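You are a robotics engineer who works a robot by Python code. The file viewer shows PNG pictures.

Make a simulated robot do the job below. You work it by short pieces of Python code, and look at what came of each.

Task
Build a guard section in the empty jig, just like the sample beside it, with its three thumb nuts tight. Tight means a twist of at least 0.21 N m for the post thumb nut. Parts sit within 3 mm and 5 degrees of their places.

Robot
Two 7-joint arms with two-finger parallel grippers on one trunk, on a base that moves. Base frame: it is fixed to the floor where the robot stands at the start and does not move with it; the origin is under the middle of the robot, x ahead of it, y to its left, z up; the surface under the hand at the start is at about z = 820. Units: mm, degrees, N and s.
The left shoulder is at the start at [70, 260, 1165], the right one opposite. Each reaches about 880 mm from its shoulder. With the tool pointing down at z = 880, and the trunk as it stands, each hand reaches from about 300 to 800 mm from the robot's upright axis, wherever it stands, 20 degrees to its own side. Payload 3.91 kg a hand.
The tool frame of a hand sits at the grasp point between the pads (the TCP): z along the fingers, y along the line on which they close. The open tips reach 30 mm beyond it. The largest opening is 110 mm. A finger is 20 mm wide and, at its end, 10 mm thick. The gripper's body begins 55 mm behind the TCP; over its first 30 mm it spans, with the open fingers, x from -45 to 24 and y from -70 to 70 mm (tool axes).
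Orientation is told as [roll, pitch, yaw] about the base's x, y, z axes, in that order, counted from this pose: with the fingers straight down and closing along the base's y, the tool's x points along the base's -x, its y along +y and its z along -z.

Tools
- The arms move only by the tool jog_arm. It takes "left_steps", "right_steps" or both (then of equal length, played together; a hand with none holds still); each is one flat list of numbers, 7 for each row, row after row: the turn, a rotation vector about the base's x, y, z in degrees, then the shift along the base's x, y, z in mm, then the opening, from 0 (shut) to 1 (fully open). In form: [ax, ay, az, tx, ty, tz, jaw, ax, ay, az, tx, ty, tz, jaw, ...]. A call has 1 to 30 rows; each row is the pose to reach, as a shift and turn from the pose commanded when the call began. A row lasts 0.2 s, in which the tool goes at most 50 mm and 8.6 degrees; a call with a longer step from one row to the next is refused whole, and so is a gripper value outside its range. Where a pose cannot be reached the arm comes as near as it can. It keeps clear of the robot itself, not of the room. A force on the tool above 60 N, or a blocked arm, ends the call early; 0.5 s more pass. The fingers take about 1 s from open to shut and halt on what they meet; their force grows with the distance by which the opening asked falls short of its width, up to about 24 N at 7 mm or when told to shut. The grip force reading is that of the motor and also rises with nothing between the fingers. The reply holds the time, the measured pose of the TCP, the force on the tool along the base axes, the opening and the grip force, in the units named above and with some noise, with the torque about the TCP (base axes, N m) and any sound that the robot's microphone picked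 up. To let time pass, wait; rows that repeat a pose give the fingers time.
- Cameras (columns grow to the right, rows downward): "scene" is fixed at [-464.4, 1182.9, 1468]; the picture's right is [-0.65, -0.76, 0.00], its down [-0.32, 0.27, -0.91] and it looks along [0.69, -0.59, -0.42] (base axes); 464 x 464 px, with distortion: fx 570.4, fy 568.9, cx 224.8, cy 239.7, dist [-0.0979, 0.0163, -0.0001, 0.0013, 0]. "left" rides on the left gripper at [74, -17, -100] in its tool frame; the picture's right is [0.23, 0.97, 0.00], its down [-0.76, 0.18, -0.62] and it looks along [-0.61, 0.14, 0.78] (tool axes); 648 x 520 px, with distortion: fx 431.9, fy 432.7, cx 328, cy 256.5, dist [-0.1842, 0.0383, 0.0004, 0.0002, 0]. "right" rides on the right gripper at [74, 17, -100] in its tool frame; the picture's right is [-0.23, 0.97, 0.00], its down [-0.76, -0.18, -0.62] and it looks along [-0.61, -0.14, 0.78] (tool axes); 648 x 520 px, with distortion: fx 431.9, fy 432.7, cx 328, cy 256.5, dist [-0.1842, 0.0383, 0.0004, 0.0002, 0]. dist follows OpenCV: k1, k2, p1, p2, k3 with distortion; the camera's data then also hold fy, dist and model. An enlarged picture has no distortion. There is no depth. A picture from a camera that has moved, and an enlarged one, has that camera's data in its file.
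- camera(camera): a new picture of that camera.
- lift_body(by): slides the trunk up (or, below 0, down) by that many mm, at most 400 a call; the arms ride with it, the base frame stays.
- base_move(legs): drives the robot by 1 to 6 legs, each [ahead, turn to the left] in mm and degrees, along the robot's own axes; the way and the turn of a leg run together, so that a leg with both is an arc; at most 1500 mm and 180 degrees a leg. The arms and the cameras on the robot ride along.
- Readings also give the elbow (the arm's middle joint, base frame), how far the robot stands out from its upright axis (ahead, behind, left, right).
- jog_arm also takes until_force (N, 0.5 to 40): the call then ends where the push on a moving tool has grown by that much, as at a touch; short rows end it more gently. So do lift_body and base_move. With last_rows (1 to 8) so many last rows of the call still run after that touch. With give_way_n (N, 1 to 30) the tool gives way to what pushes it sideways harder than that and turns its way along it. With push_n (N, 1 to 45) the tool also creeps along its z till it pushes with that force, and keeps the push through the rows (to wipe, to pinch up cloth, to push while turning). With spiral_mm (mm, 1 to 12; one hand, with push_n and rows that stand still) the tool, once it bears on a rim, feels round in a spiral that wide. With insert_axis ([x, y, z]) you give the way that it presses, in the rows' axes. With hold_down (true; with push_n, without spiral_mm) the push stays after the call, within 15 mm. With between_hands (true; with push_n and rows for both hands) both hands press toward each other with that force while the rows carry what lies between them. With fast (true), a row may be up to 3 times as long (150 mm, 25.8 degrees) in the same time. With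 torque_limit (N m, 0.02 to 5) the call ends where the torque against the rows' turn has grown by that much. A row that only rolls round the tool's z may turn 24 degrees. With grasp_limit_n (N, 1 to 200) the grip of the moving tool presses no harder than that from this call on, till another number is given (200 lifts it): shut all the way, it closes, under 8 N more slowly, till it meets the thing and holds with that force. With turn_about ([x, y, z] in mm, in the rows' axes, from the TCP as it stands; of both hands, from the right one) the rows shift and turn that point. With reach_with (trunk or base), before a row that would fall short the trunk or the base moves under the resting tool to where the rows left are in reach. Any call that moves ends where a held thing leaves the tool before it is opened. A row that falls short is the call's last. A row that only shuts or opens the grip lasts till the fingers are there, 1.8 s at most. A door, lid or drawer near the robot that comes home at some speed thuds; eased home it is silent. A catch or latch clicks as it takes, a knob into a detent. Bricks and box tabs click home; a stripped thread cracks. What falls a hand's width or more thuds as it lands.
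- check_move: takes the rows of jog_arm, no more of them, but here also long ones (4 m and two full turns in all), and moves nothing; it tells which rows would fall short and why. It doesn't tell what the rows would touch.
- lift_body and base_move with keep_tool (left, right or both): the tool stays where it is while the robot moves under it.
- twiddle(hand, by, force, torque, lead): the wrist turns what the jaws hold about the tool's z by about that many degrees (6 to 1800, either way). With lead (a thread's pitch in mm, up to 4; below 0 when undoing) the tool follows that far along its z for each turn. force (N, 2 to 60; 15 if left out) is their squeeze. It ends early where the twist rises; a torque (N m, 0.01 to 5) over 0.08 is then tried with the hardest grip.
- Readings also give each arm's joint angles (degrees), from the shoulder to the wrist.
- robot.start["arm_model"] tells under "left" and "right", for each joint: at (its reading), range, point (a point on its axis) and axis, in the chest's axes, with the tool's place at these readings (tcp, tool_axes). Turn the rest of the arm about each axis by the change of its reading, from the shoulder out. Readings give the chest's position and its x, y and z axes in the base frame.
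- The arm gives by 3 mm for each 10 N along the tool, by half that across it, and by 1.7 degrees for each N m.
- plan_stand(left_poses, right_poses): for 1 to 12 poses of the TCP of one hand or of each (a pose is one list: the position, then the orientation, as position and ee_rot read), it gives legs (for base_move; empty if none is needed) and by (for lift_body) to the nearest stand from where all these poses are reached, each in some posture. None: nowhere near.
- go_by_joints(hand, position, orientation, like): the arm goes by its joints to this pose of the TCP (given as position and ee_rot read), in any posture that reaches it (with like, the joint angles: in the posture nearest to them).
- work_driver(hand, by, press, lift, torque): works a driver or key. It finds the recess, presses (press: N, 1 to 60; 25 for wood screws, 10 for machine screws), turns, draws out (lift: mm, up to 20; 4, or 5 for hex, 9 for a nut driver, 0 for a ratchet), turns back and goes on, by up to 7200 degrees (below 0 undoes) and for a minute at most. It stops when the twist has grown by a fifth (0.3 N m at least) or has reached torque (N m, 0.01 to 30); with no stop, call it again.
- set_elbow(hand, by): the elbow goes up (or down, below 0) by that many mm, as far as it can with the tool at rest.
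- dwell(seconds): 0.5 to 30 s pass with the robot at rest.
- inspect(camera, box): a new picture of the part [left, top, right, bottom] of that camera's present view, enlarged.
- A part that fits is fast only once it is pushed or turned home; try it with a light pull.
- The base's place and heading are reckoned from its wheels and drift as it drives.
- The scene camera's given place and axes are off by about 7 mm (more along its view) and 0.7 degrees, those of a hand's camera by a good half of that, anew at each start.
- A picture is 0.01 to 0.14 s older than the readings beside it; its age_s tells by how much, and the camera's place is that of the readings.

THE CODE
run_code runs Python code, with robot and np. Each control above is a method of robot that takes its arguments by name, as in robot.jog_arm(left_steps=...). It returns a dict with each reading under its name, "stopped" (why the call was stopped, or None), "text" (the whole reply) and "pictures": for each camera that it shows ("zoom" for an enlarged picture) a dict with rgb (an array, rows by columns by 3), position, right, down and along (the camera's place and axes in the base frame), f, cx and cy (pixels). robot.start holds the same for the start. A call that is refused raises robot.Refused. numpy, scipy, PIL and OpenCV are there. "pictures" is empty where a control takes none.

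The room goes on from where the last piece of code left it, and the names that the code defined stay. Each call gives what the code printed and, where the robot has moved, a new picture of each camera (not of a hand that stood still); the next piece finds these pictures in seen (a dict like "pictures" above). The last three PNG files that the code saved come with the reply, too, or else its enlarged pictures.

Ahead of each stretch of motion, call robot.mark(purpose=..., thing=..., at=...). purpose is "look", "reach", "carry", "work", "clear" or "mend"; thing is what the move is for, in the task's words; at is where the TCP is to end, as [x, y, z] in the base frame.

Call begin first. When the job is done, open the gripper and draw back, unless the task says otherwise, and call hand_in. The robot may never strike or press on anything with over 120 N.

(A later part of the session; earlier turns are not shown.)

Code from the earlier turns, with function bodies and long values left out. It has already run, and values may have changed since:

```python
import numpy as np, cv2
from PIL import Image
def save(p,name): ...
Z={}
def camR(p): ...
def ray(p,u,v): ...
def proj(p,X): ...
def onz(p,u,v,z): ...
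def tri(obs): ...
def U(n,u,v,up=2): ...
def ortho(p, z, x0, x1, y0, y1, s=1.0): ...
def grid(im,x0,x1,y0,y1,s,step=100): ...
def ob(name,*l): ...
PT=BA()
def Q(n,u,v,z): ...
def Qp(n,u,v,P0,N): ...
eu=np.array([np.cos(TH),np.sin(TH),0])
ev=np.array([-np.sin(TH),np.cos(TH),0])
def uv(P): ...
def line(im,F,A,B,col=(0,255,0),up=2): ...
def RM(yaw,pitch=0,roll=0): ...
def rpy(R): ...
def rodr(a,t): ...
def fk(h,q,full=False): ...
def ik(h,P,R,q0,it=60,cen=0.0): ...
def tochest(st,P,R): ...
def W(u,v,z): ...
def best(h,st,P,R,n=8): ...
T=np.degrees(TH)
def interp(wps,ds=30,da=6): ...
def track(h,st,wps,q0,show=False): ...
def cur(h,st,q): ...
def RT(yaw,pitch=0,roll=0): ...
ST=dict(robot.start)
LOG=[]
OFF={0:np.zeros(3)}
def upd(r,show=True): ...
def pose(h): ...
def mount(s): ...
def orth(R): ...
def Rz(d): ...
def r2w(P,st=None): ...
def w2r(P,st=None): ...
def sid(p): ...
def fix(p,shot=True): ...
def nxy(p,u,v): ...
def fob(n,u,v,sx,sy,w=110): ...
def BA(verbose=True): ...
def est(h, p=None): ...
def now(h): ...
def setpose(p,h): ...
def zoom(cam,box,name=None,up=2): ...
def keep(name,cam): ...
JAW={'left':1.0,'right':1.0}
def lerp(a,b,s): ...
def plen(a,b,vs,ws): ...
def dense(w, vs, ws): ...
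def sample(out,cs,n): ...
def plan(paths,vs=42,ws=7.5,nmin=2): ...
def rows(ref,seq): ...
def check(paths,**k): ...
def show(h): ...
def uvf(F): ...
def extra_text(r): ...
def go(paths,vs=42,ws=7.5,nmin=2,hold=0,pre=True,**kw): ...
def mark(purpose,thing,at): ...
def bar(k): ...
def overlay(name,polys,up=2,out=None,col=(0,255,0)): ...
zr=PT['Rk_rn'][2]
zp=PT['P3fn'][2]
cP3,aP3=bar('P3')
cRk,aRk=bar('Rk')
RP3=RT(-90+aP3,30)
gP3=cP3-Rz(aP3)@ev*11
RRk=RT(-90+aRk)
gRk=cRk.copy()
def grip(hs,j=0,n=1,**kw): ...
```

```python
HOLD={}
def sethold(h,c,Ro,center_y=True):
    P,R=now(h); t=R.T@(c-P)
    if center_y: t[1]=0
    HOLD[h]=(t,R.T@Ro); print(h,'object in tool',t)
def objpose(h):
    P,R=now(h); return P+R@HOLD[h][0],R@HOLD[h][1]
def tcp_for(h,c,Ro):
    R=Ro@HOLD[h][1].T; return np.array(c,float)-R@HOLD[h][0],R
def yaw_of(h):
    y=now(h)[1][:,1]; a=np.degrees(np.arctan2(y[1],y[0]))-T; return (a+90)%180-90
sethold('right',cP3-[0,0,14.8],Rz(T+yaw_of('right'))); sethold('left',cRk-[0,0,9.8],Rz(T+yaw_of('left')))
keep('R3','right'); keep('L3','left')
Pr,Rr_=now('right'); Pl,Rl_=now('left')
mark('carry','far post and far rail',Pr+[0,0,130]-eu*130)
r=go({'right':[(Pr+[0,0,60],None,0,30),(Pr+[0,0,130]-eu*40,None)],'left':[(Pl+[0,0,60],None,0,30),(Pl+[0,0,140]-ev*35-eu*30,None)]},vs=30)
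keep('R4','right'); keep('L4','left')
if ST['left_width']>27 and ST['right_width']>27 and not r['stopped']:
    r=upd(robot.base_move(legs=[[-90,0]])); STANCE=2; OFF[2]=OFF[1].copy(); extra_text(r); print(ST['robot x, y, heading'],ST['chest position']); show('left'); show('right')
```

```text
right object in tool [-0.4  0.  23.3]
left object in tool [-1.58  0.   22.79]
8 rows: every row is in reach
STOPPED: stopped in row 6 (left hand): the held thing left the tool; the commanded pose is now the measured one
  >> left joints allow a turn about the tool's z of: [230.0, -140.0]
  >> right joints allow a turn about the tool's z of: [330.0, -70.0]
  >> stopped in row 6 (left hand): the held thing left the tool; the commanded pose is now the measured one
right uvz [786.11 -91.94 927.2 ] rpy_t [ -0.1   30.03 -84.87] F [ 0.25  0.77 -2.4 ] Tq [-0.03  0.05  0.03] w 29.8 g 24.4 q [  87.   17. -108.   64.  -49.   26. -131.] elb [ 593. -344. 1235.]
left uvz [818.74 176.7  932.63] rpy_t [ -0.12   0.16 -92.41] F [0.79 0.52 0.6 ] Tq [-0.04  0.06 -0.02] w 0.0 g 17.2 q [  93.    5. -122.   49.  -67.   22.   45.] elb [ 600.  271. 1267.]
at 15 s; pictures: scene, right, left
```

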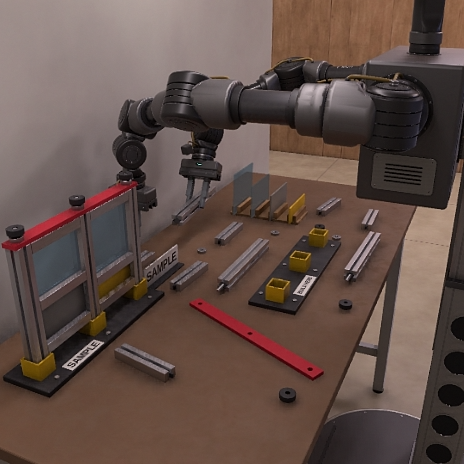

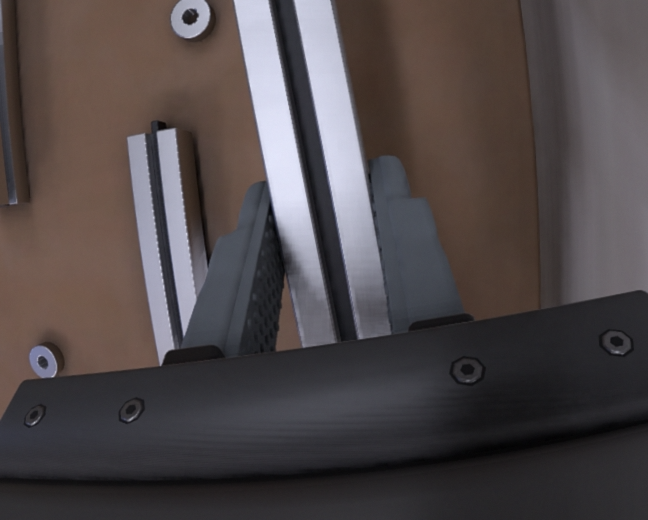

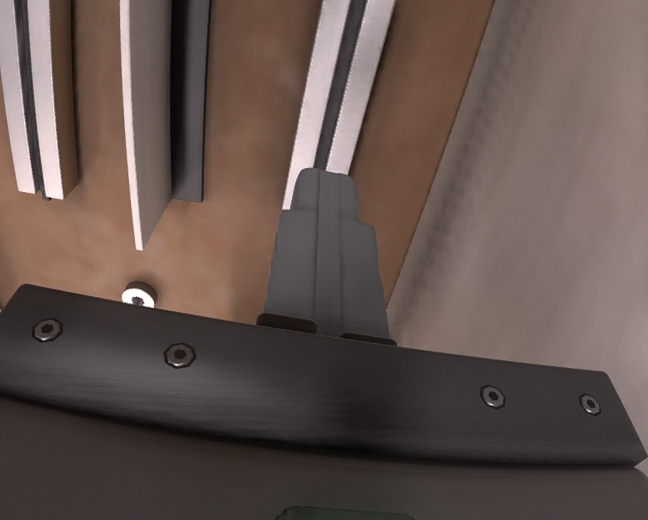

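```python
zoom('left',[200,0,480,230],'l4a')
def railpoly(c,a,L=128.5,w=30,h=20):
    R=Rz(T+a); o=[]
    for s in (1,-1): o.append([c+R@[x*w/2,y*L/2,s*h/2] for x,y in [(-1,-1),(1,-1),(1,1),(-1,1),(-1,-1)]])
    return o
overlay('l4a',railpoly(cRk-[0,0,9.8],aRk)[:1])
overlay('L3',railpoly(cRk-[0,0,9.8],aRk))
print(LOG[-1]['text']); print(LOG[-2]['text'])
```

```text
clock: 14.6
left_position: [670.9, 502.6, 933.3]
left_ee_rot: [-0.1, 0.1, -67.6]
left_contact_force: [0.5, 0.8, 0.6]
left_torque: [-0.06, 0.04, -0.02]
left_width: 0.0
left_grip_force: 17.2
left_joint angles: [92.8, 5.4, -121.6, 48.8, -67.3, 22.1, 44.8]
left_elbow: [432.1, 496.8, 1267.0]
right_position: [753.5, 245.5, 927.0]
right_ee_rot: [-0.1, 30.0, -60.2]
right_contact_force: [-0.1, 0.8, -2.4]
right_torque: [-0.05, 0.03, 0.03]
right_width: 29.8
right_grip_force: 24.4
right_joint angles: [86.6, 17.3, -107.7, 64.2, -49.3, 26.1, -130.8]
right_elbow: [683.6, -63.9, 1234.7]
left joints allow a turn about the tool's z of: [230.0, -140.0]
right joints allow a turn about the tool's z of: [330.0, -70.0]
trunk travel left (down, up): [-776.0, 164.0]
robot x, y, heading: [145.9, 63.3, 24.5]
stands out: [722.0, 284.0, 354.0, 424.0]
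chest position: [144.0, 66.0, 1265.8]
chest axes: [[0.9082, 0.4185, -0.003], [-0.4185, 0.9082, -0.0008], [0.0024, 0.002, 1.0]]
stopped in row 6 (left hand): the held thing left the tool; the commanded pose is now the measured one
clock: 13.0
left_position: [673.2, 514.2, 853.3]
left_ee_rot: [-0.1, 0.1, -67.6]
left_contact_force: [-0.3, 0.8, 0.4]
left_mean force: [-0.25, 0.24, -0.02]
left_torque: [0.04, 0.01, -0.03]
left_width: 29.6
left_grip_force: 24.2
left_joint angles: [83.1, -0.7, -131.5, 32.2, -59.0, 29.4, 41.4]
left_elbow: [444.6, 460.8, 1196.6]
right_position: [760.1, 246.6, 854.8]
right_ee_rot: [0.2, 30.1, -60.0]
right_contact_force: [0.5, -0.6, 0.9]
right_mean force: [-0.31, -0.33, 0.14]
right_torque: [-0.04, -0.04, -0.03]
right_width: 29.8
right_grip_force: 24.3
right_joint angles: [79.5, 11.8, -111.9, 50.6, -44.4, 29.8, -136.4]
right_elbow: [670.0, -34.1, 1186.4]
left joints allow a turn about the tool's z of: [230.0, -140.0]
right joints allow a turn about the tool's z of: [360.0, -60.0]
trunk travel left (down, up): [-775.0, 165.0]
robot x, y, heading: [145.8, 63.2, 24.5]
stands out: [729.0, 284.0, 329.0, 391.0]
chest position: [140.5, 65.5, 1266.2]
chest axes: [[0.9082, 0.4185, 0.0], [-0.4185, 0.9082, 0.0], [0.0, 0.0, 1.0]]
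at 15 s; pictures: l4a.png, L3.png
```

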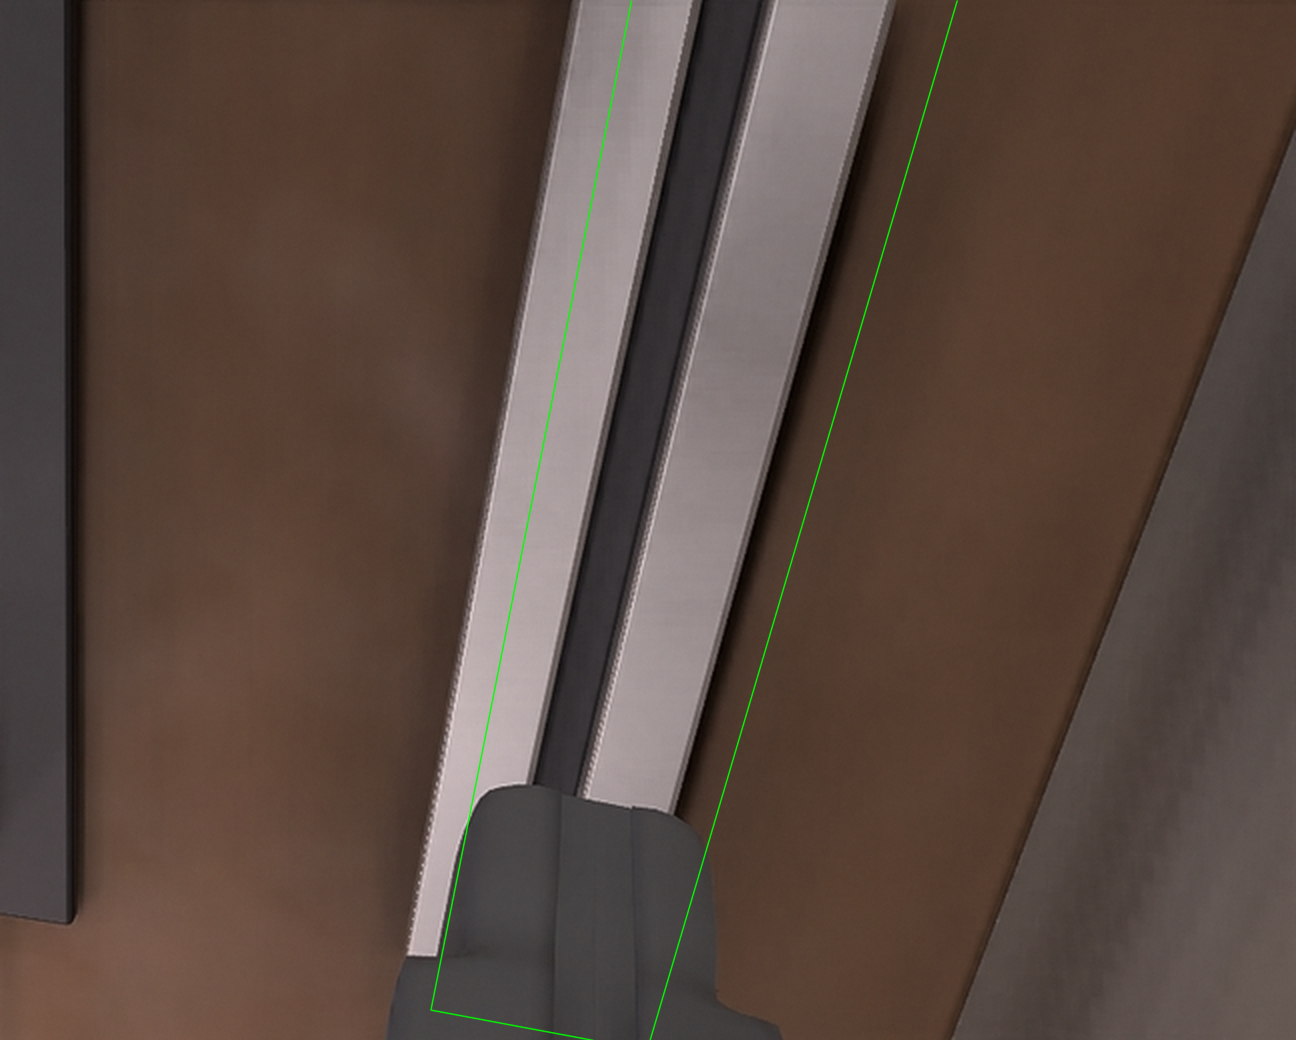

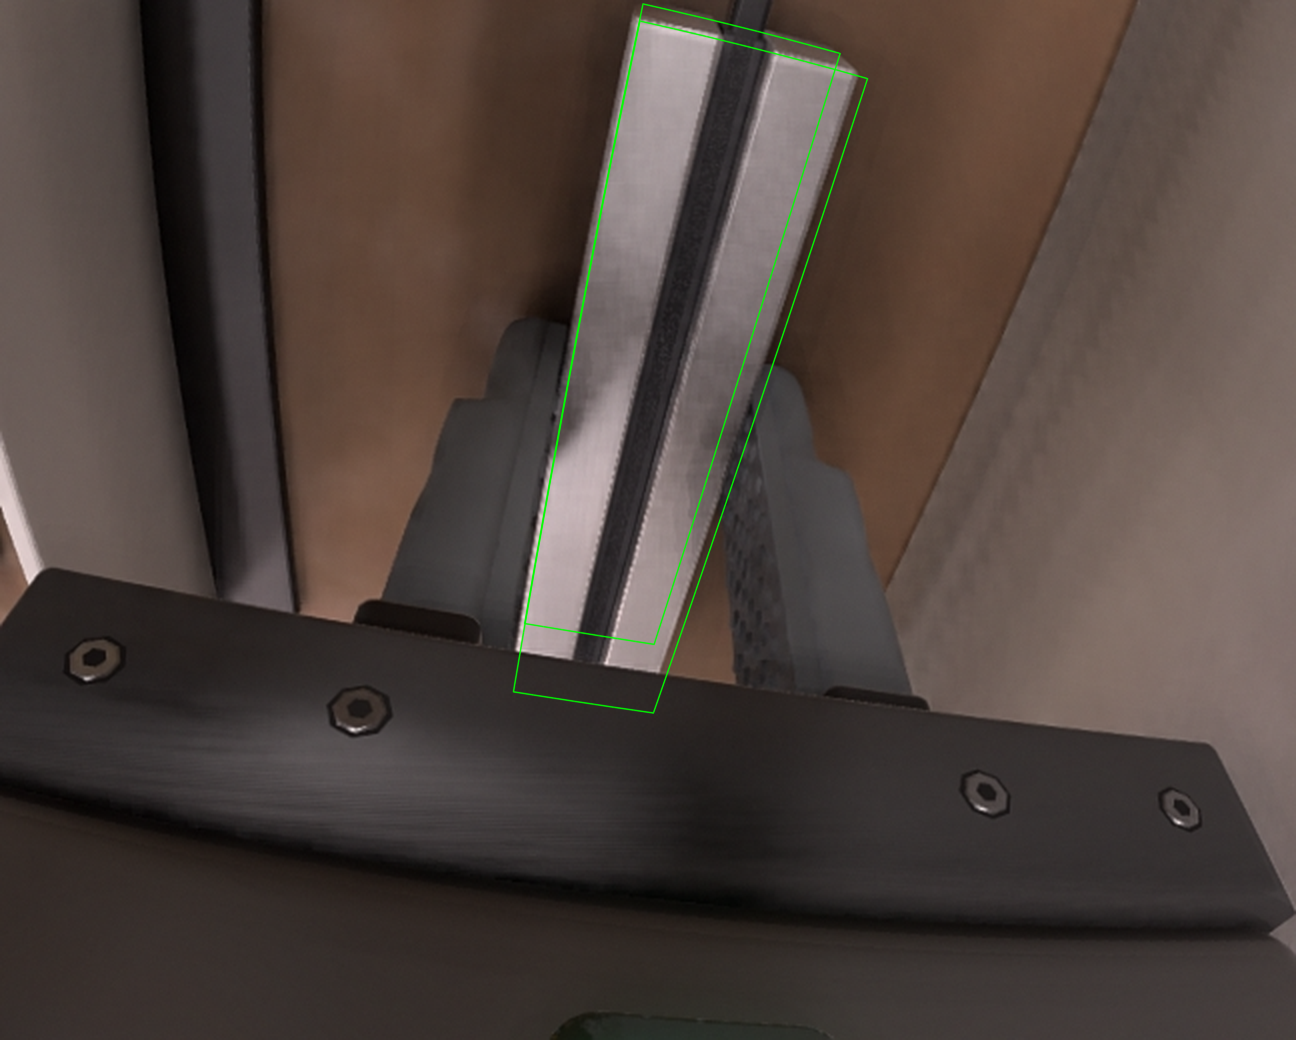

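```python
zoom('scene',[125,235,175,285],'s4'); overlay('s4',railpoly(cRk-[0,0,9.8],aRk))
print([uv(Q('l4a',*c,839.7)) for c in [(572,2),(897,2),(407,950),(675,810)]])
zoom('left',[240,130,400,260],'l4b')
```

```text
[array([807.23, 236.73, 839.7 ]), array([837.45, 242.23, 839.7 ]), array([803.85, 129.47, 839.7 ]), array([834.32, 155.82, 839.7 ])]
at 15 s; pictures: s4.png, l4b.png
```

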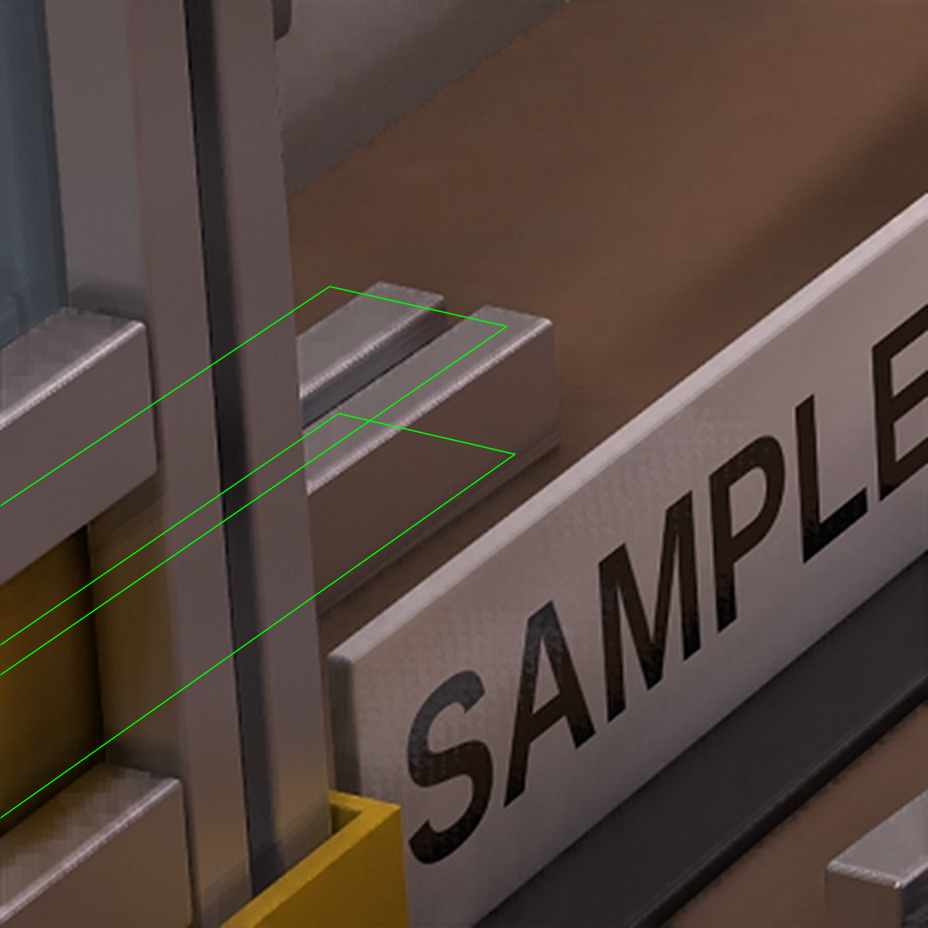

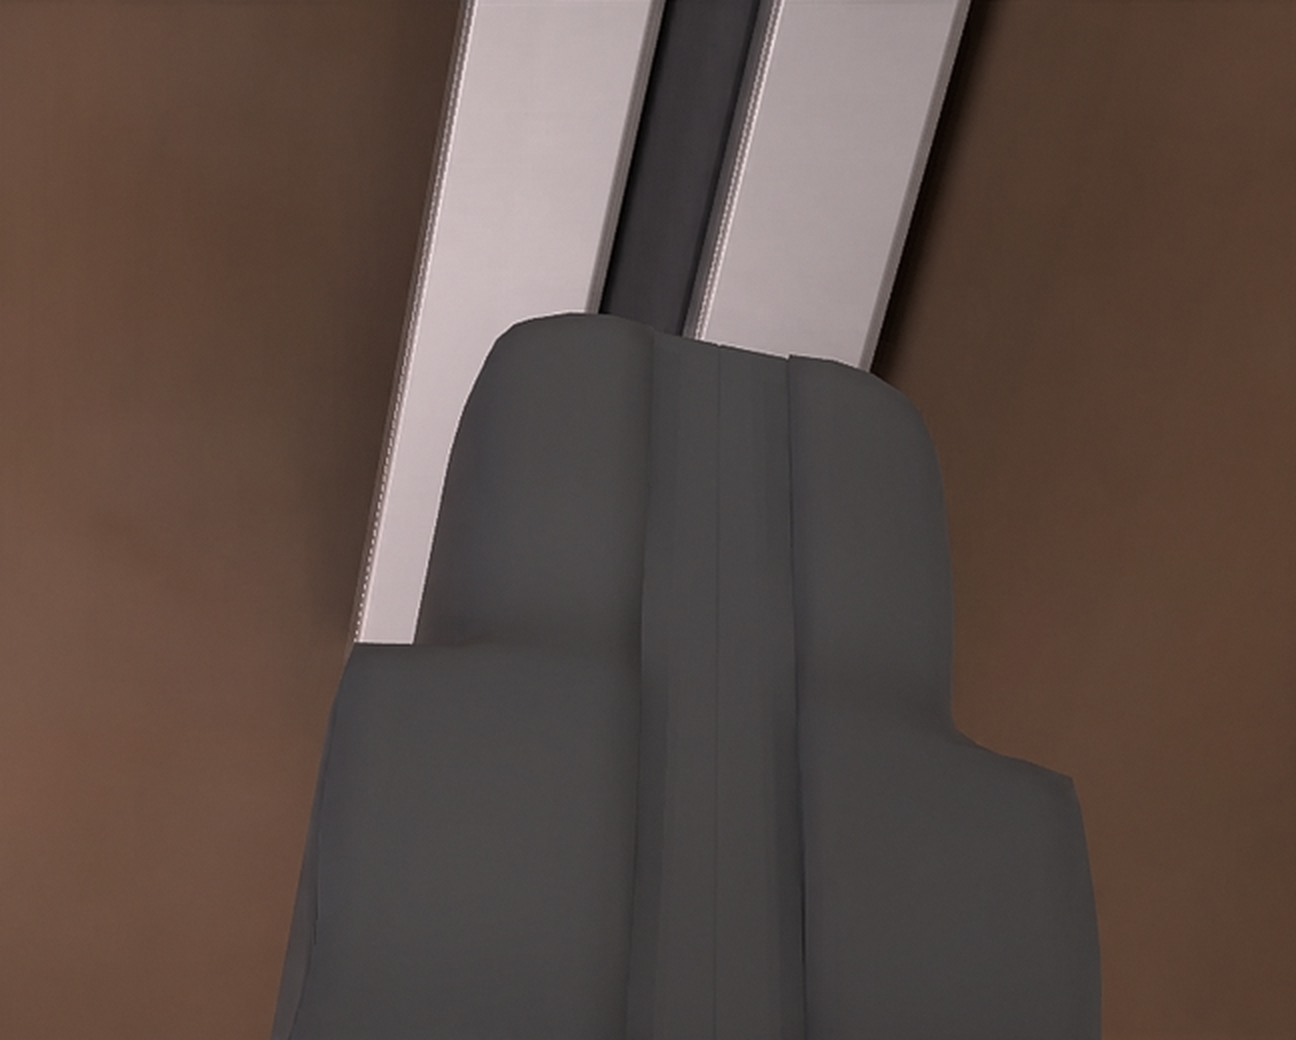

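```python
e1,e2=Q('s4',552,321,839.7),Q('s4',381,283,839.7); print(uv(e1),uv(e2))
aRk=-1.9; cRk=W(820.3,(uv(e1)[1]+uv(e2)[1])/2+64,839.7); RRk=RT(-90+aRk); gRk=cRk.copy(); gRk[2]=852.3
mark('mend','far rail',gRk)
r=go({'left':[(gRk+[0,0,50],RRk,0.45,0),(gRk,RRk,0.45)]},vs=14)
r=grip('left')
keep('L5','left'); overlay('L5',railpoly(cRk-[0,0,9.8],aRk))
```

```text
[803.16 116.51 839.7 ] [831.98 115.46 839.7 ]
8 rows: every row is in reach
  >> left joints allow a turn about the tool's z of: [230.0, -160.0]
left uvz [818.62 178.22 854.09] rpy_t [  0.14   0.03 -92.13] F [-0.44 -0.24 -0.5 ] Tq [-0.02  0.01  0.03] w 49.4 g 0.1 q [  84.    2. -125.   37.  -61.   23.   42.] elb [ 600.  246. 1207.]
  >> left joints allow a turn about the tool's z of: [230.0, -160.0]
left uvz [818.45 178.19 855.09] rpy_t [  0.16   0.03 -92.14] F [-0.34 -0.73  1.1 ] Tq [0.01 0.02 0.01] w 29.7 g 24.4 q [  84.    2. -125.   37.  -61.   23.   42.] elb [ 600.  245. 1206.]
at 18 s; pictures: scene, left, L5.png
```

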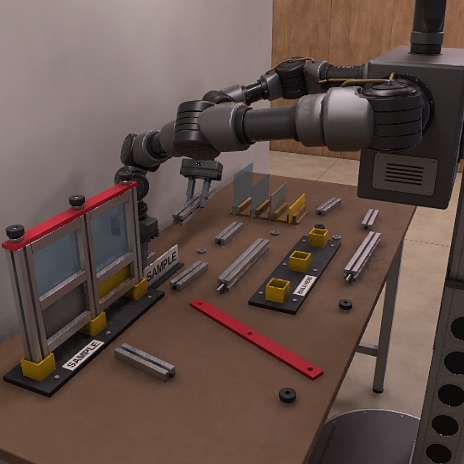

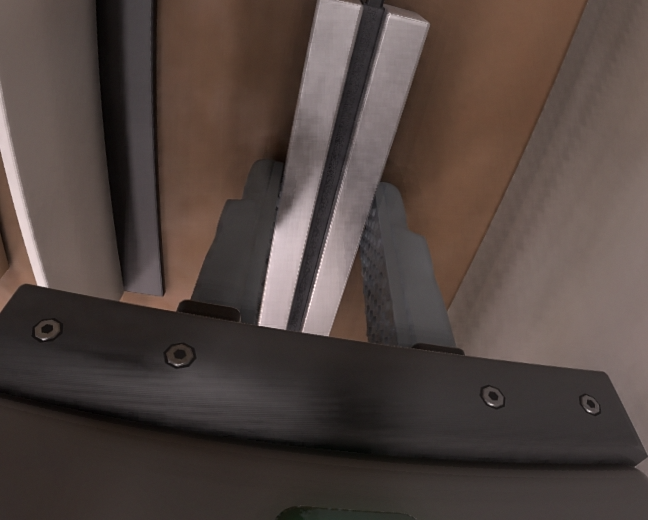

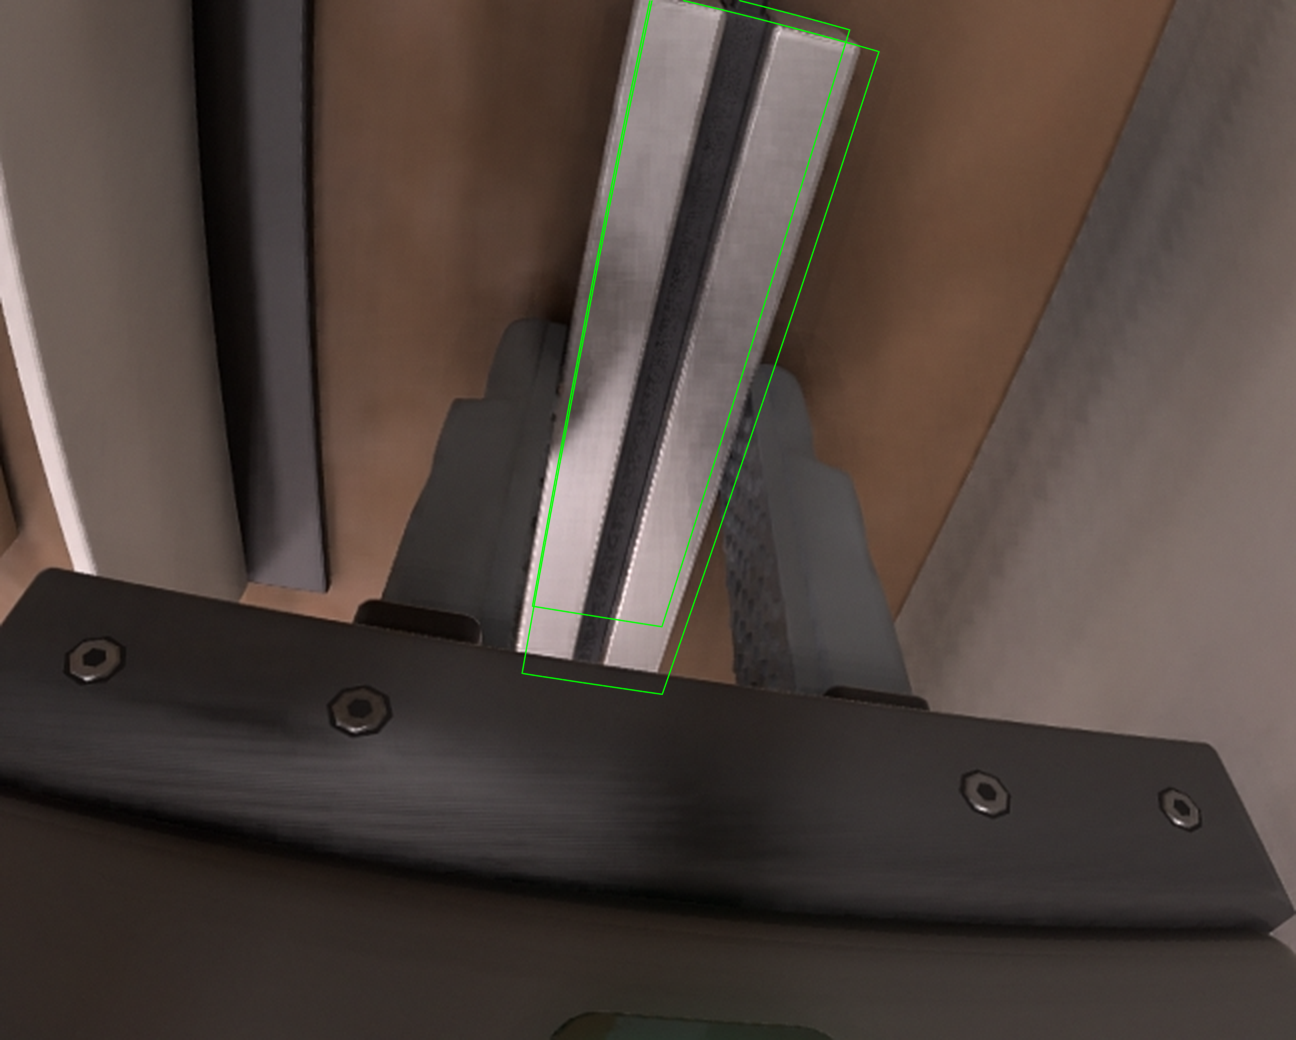

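```python
sethold('left',cRk-[0,0,9.8],Rz(T+yaw_of('left')))
Pl,Rl_=now('left')
mark('carry','far rail',Pl+[0,0,25])
r=go({'left':[(Pl+[0,0,25],None)]},vs=8)
keep('L6','left')
a=Z['L5']['rgb'][:340,240:450]; b=Z['L6']['rgb'][:340,240:450]
Image.fromarray(np.hstack([a,b])).resize((1260,1020),Image.LANCZOS).save('cmp.png')
```

```text
left object in tool [ 1.85  0.   25.2 ]
6 rows: every row is in reach
  >> left joints allow a turn about the tool's z of: [230.0, -160.0]
left uvz [818.47 178.24 878.17] rpy_t [  0.13   0.01 -92.12] F [ 0.27  0.1  -0.3 ] Tq [-0.02 -0.01 -0.02] w 30.7 g 0.0 q [  86.    3. -123.   41.  -64.   22.   42.] elb [ 603.  254. 1225.]
at 19 s; pictures: scene, left, cmp.png
```

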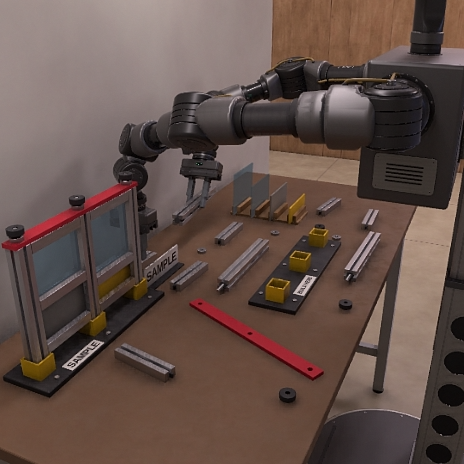

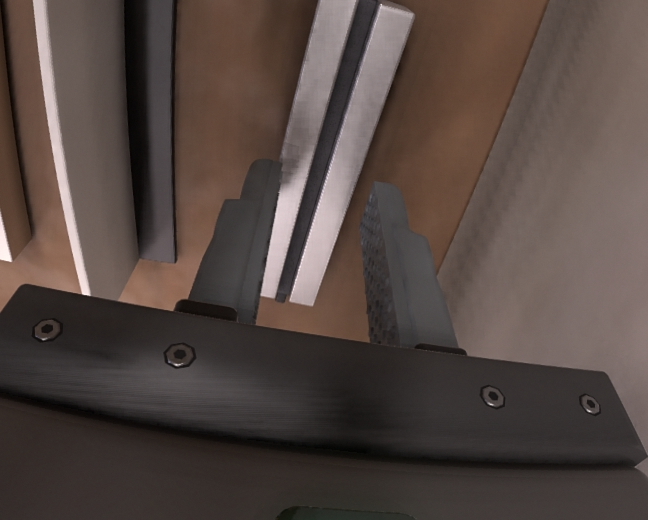

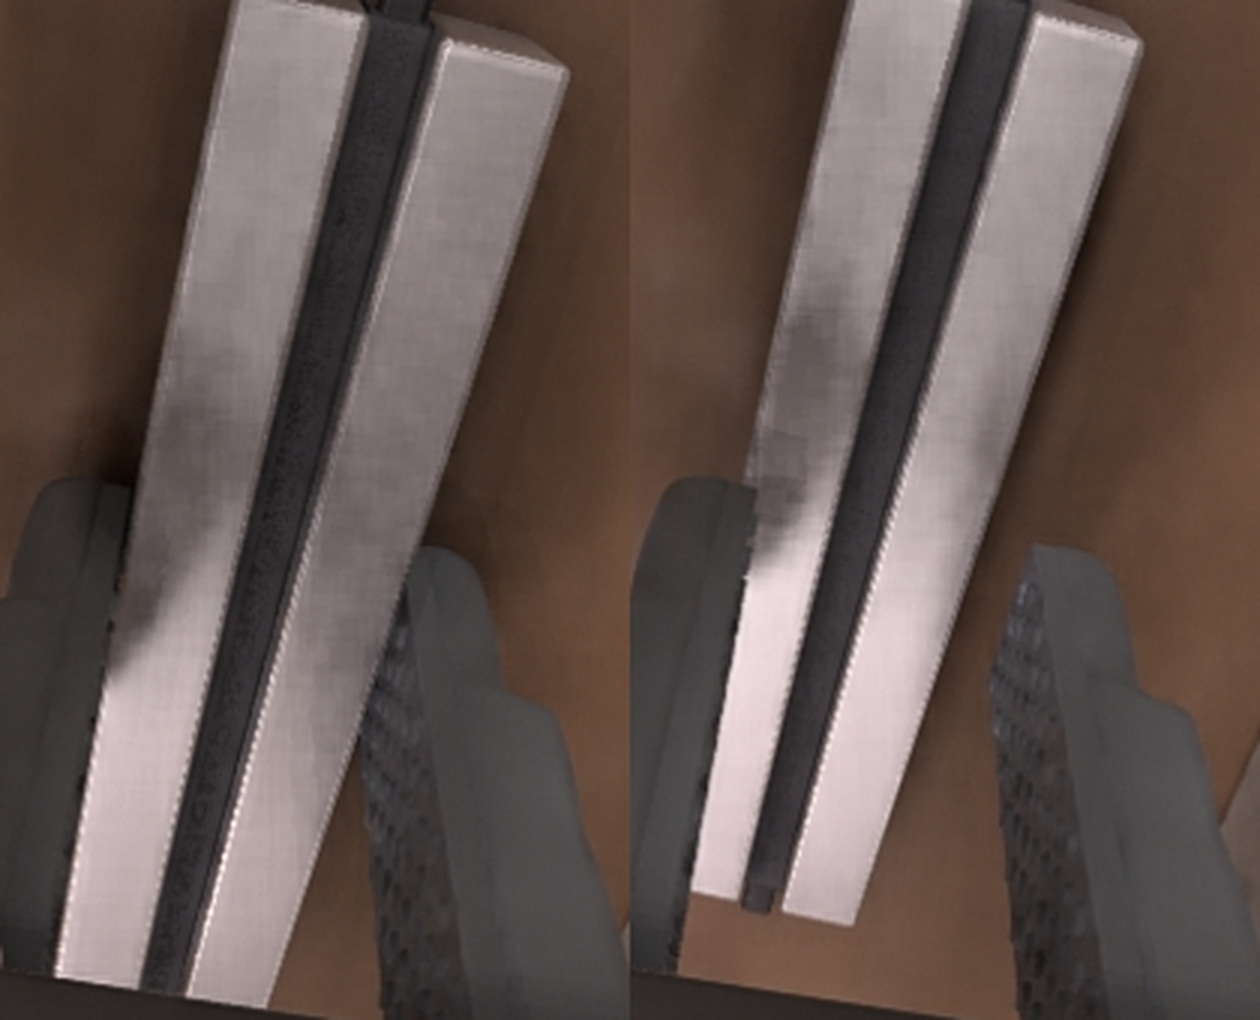

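```python
print(JAW); print(LOG[-1]['text'])
s_,S_=plan({'left':[(now('left')[0]+[0,0,25],None)]},vs=8); print(np.array(rows(s_['left'],S_['left'])).reshape(-1,7))
r=upd(robot.dwell(seconds=0.5)); show('left'); show('right'); extra_text(r)
```

```text
{'left': np.float64(0.0), 'right': np.float64(0.0)}
clock: 19.0
left_position: [669.9, 504.4, 878.0]
left_ee_rot: [0.1, 0.0, -67.3]
left_contact_force: [0.2, 0.2, -0.3]
left_torque: [-0.01, -0.02, -0.02]
left_width: 30.7
left_grip_force: 0.0
left_joint angles: [86.4, 3.1, -123.4, 41.1, -63.6, 21.9, 42.2]
left_elbow: [441.9, 483.2, 1225.4]
right_position: [751.9, 243.9, 928.7]
right_ee_rot: [0.2, 30.0, -60.0]
right_contact_force: [-0.1, 0.0, -2.1]
right_torque: [-0.01, 0.0, 0.03]
right_width: 29.8
right_grip_force: 24.1
right_joint angles: [86.6, 17.3, -107.7, 64.3, -49.3, 26.1, -130.8]
right_elbow: [683.6, -63.9, 1234.7]
left joints allow a turn about the tool's z of: [230.0, -160.0]
trunk travel left (down, up): [-776.0, 164.0]
robot x, y, heading: [145.8, 63.2, 24.5]
stands out: [722.0, 284.0, 338.0, 425.0]
chest position: [141.1, 64.7, 1267.7]
chest axes: [[0.9082, 0.4185, -0.0006], [-0.4185, 0.9082, 0.0001], [0.0005, 0.0002, 1.0]]
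[[ 0.    0.    0.    0.    0.    2.27  0.  ]
 [ 0.    0.    0.    0.    0.    7.39  0.  ]
 [ 0.    0.    0.    0.    0.   13.07  0.  ]
 [ 0.    0.    0.    0.    0.   18.75  0.  ]
 [ 0.    0.    0.    0.    0.   23.3   0.  ]
 [ 0.    0.    0.    0.    0.   25.    0.  ]]
left uvz [818.4  178.26 878.21] rpy_t [  0.07   0.01 -92.12] F [ 0.01 -0.22 -0.2 ] Tq [-0.04 -0.01  0.  ] w 0.0 g 16.4 q [  86.    3. -123.   41.  -64.   22.   42.] elb [ 603.  254. 1225.]
right uvz [784.77 -92.8  928.27] rpy_t [  0.17  30.03 -84.71] F [ 0.29  0.86 -2.  ] Tq [-0.04 -0.01  0.02] w 29.8 g 24.1 q [  87.   17. -108.   64.  -49.   26. -131.] elb [ 593. -344. 1235.]
at 20 s; pictures: scene, left
```

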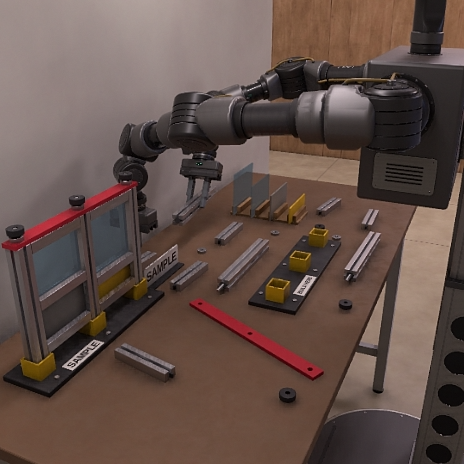

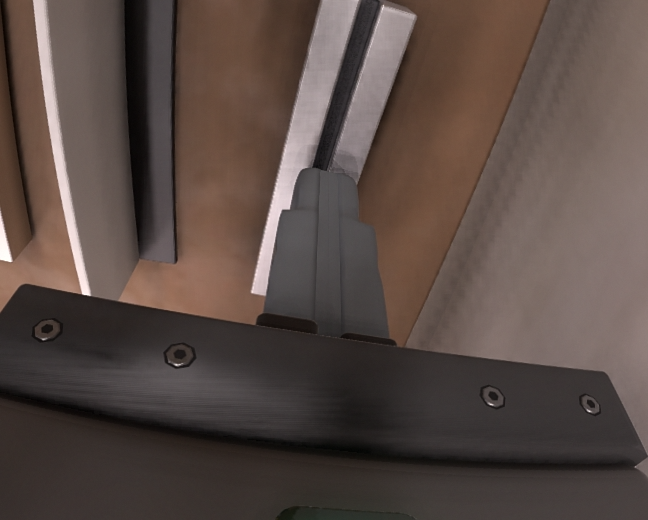

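```python
zoom('left',[200,0,470,310],'l7a')
```

```text
at 20 s; pictures: l7a.png
```

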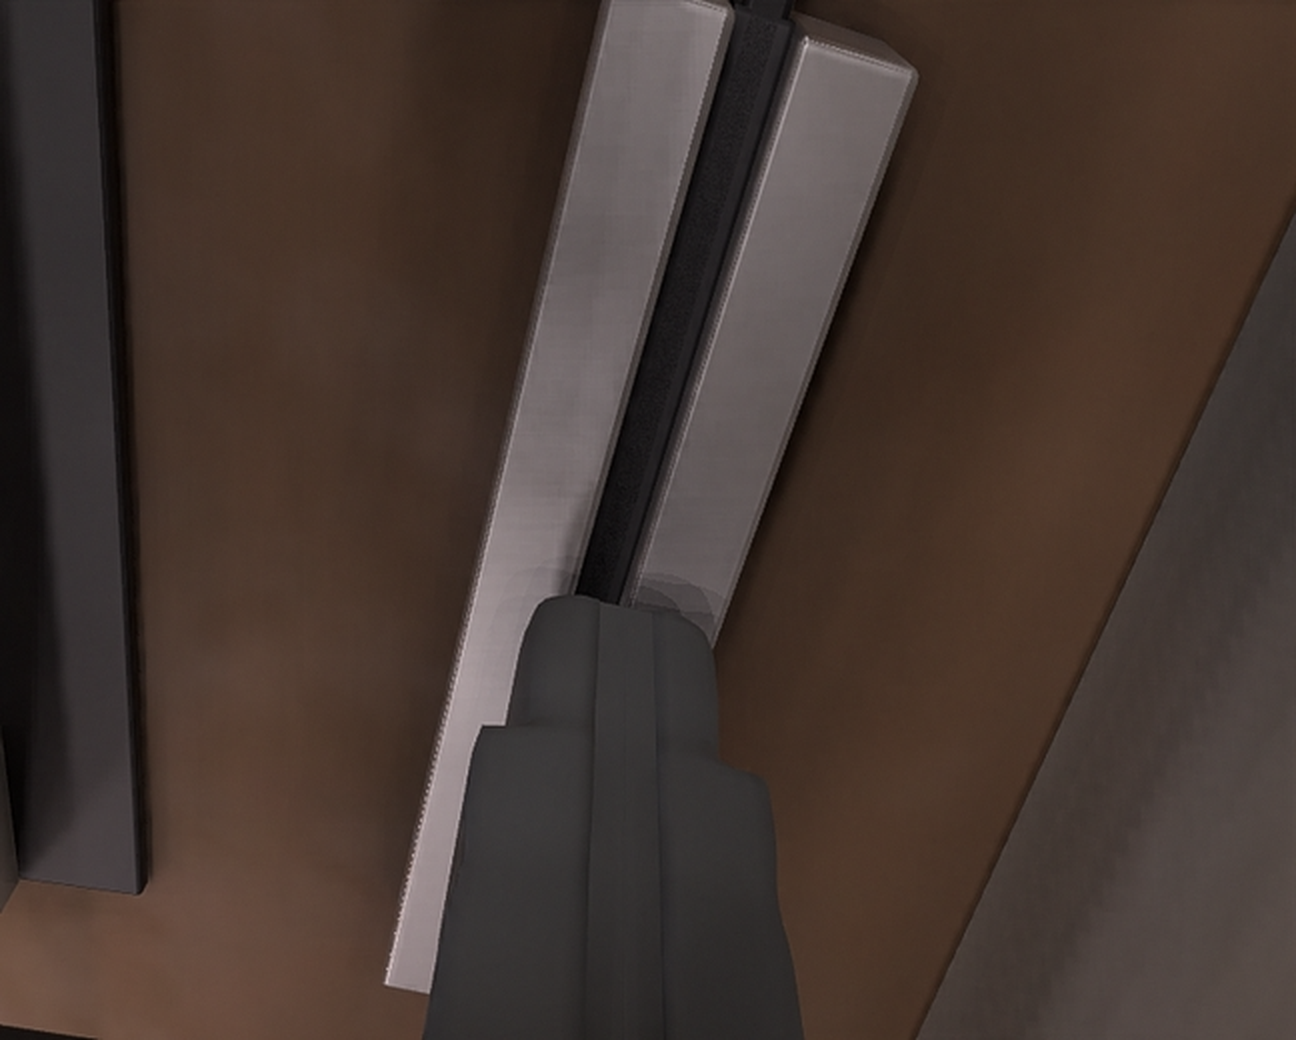

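```python
c1,c2=Q('l7a',385,985,839.7),Q('l7a',917,72,839.7); print(uv(c1),uv(c2),np.linalg.norm(c1-c2))
d=uv(c2-c1); aRk=np.degrees(np.arctan2(-d[0],d[1]))+np.degrees(np.arctan2(30,128.5)); cRk=(c1+c2)/2; print(uv(cRk),aRk)
RRk=RT(-90+aRk); gRk=cRk.copy(); gRk[2]=852
mark('mend','far rail',gRk)
r=grip('left',0.45)
r=go({'left':[(gRk,RRk,0.45)]},vs=12)
r=grip('left')
sethold('left',cRk-[0,0,9.8],Rz(T+yaw_of('left'))); keep('L8','left')
Pl,Rl_=now('left')
mark('carry','far rail',Pl+[0,0,30])
r=go({'left':[(Pl+[0,0,30],None)]},vs=6)
keep('L9','left')
```

```text
[795.96 117.61 839.7 ] [835.7  242.63 839.7 ] 131.18809675334526
[815.83 180.12 839.7 ] -4.488382742718661
  >> left joints allow a turn about the tool's z of: [230.0, -160.0]
left uvz [818.78 177.79 878.11] rpy_t [  0.09   0.05 -91.99] F [-0.07  1.03  0.  ] Tq [-0.01  0.03 -0.05] w 49.3 g 0.2 q [  86.    3. -124.   41.  -64.   22.   42.] elb [ 600.  251. 1222.]
4 rows: every row is in reach
  >> left joints allow a turn about the tool's z of: [230.0, -160.0]
left uvz [815.78 182.16 851.82] rpy_t [ -0.09  -0.04 -94.4 ] F [0.71 0.11 0.5 ] Tq [-0.   -0.01  0.01] w 49.3 g 0.1 q [  84.    2. -125.   38.  -61.   23.   39.] elb [ 599.  250. 1206.]
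  >> left joints allow a turn about the tool's z of: [230.0, -160.0]
left uvz [816.03 181.85 852.27] rpy_t [ -0.14   0.02 -94.43] F [-0.95 -1.1   0.6 ] Tq [ 0.   -0.01 -0.01] w 29.3 g 24.0 q [  84.    2. -126.   38.  -61.   23.   39.] elb [ 598.  248. 1206.]
left object in tool [-1.75  0.   22.37]
8 rows: every row is in reach
  >> left joints allow a turn about the tool's z of: [230.0, -160.0]
left uvz [815.55 181.36 883.  ] rpy_t [ -0.28   0.05 -94.36] F [-0.63  0.07 -1.  ] Tq [-0.01 -0.    0.  ] w 29.3 g 23.8 q [  87.    4. -123.   43.  -64.   21.   40.] elb [ 602.  264. 1231.]
at 25 s; pictures: scene, left
```

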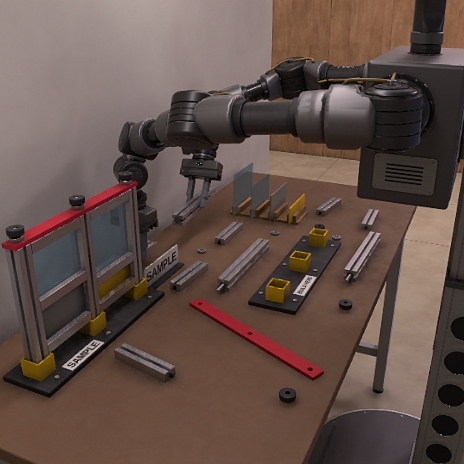

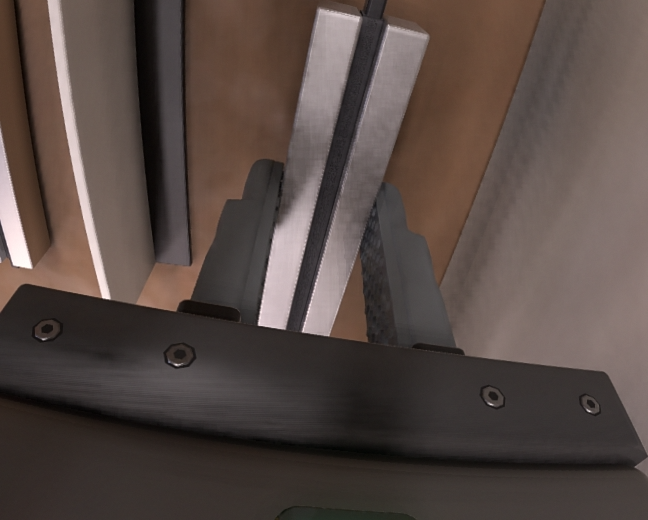

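```python
Pr,Rr_=now('right'); Pl,Rl_=now('left')
mark('carry','far post and far rail',Pr+[0,0,60]-eu*130)
r=go({'right':[(Pr+[0,0,60]-eu*40,None)],'left':[(Pl+[0,0,40],None,0,30),(Pl+[0,0,110]-ev*35-eu*30,None)]},vs=25)
if ST['left_width']>27 and ST['right_width']>27 and ST['left_grip_force']>20 and not r['stopped']:
    r=upd(robot.base_move(legs=[[-90,0]])); STANCE=2; OFF[2]=OFF[1].copy(); extra_text(r); print(ST['robot x, y, heading'],ST['chest position']); show('left'); show('right')
```

```text
8 rows: every row is in reach
  >> left joints allow a turn about the tool's z of: [240.0, -120.0]
  >> right joints allow a turn about the tool's z of: [310.0, -70.0]
right uvz [743.57 -91.72 988.73] rpy_t [  0.17  30.   -84.71] F [-0.22 -0.01 -2.5 ] Tq [-0.03 -0.03  0.01] w 29.8 g 24.1 q [  92.   24. -103.   82.  -53.   20. -122.] elb [ 582. -384. 1270.]
left uvz [785.28 146.05 994.02] rpy_t [ -0.05   0.02 -94.4 ] F [ 0.24  0.99 -0.7 ] Tq [0.   0.   0.02] w 29.3 g 23.7 q [  99.    8. -115.   64.  -73.   18.   52.] elb [ 603.  289. 1312.]
[57.0, 23.1, 25.0] [56.7, 26.5, 1268.6]
left uvz [693.15 145.47 992.47] rpy_t [ -0.06   0.06 -94.44] F [ 0.04  0.09 -1.7 ] Tq [ 0.03  0.04 -0.04] w 29.3 g 23.7 q [  99.    8. -115.   64.  -73.   18.   52.] elb [ 508.  287. 1313.]
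right uvz [650.68 -92.23 987.49] rpy_t [ -0.03  30.04 -84.72] F [ 0.22  0.23 -3.1 ] Tq [0.   0.01 0.01] w 29.8 g 23.8 q [  91.   24. -103.   82.  -53.   20. -122.] elb [ 488. -389. 1269.]
at 28 s; pictures: scene, right, left
```

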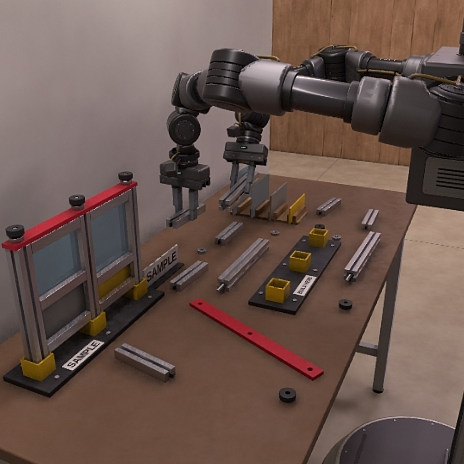

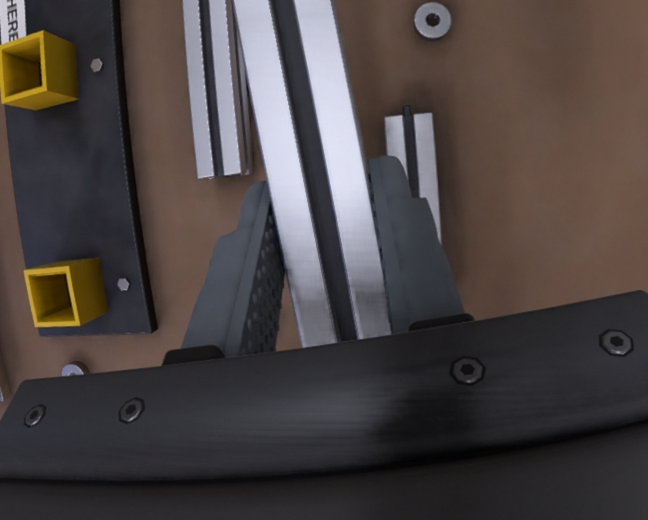

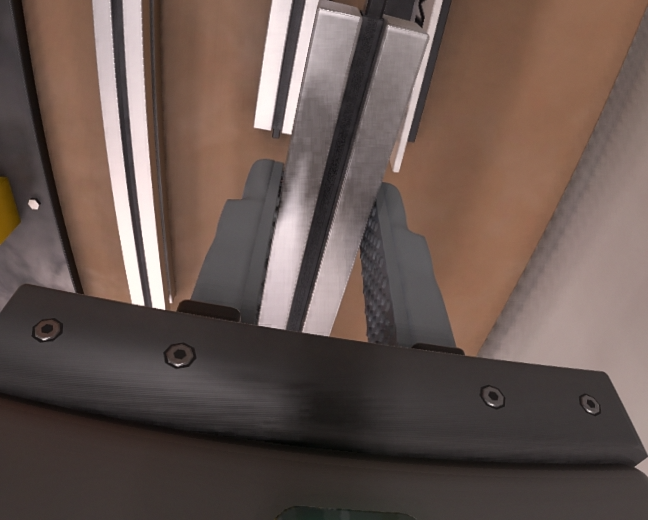

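```python
zoom('right',[0,10,130,120],'r10a'); zoom('right',[10,235,160,345],'r10b'); zoom('right',[170,0,470,200],'r10c')
```

```text
at 28 s; pictures: r10a.png, r10b.png, r10c.png
```

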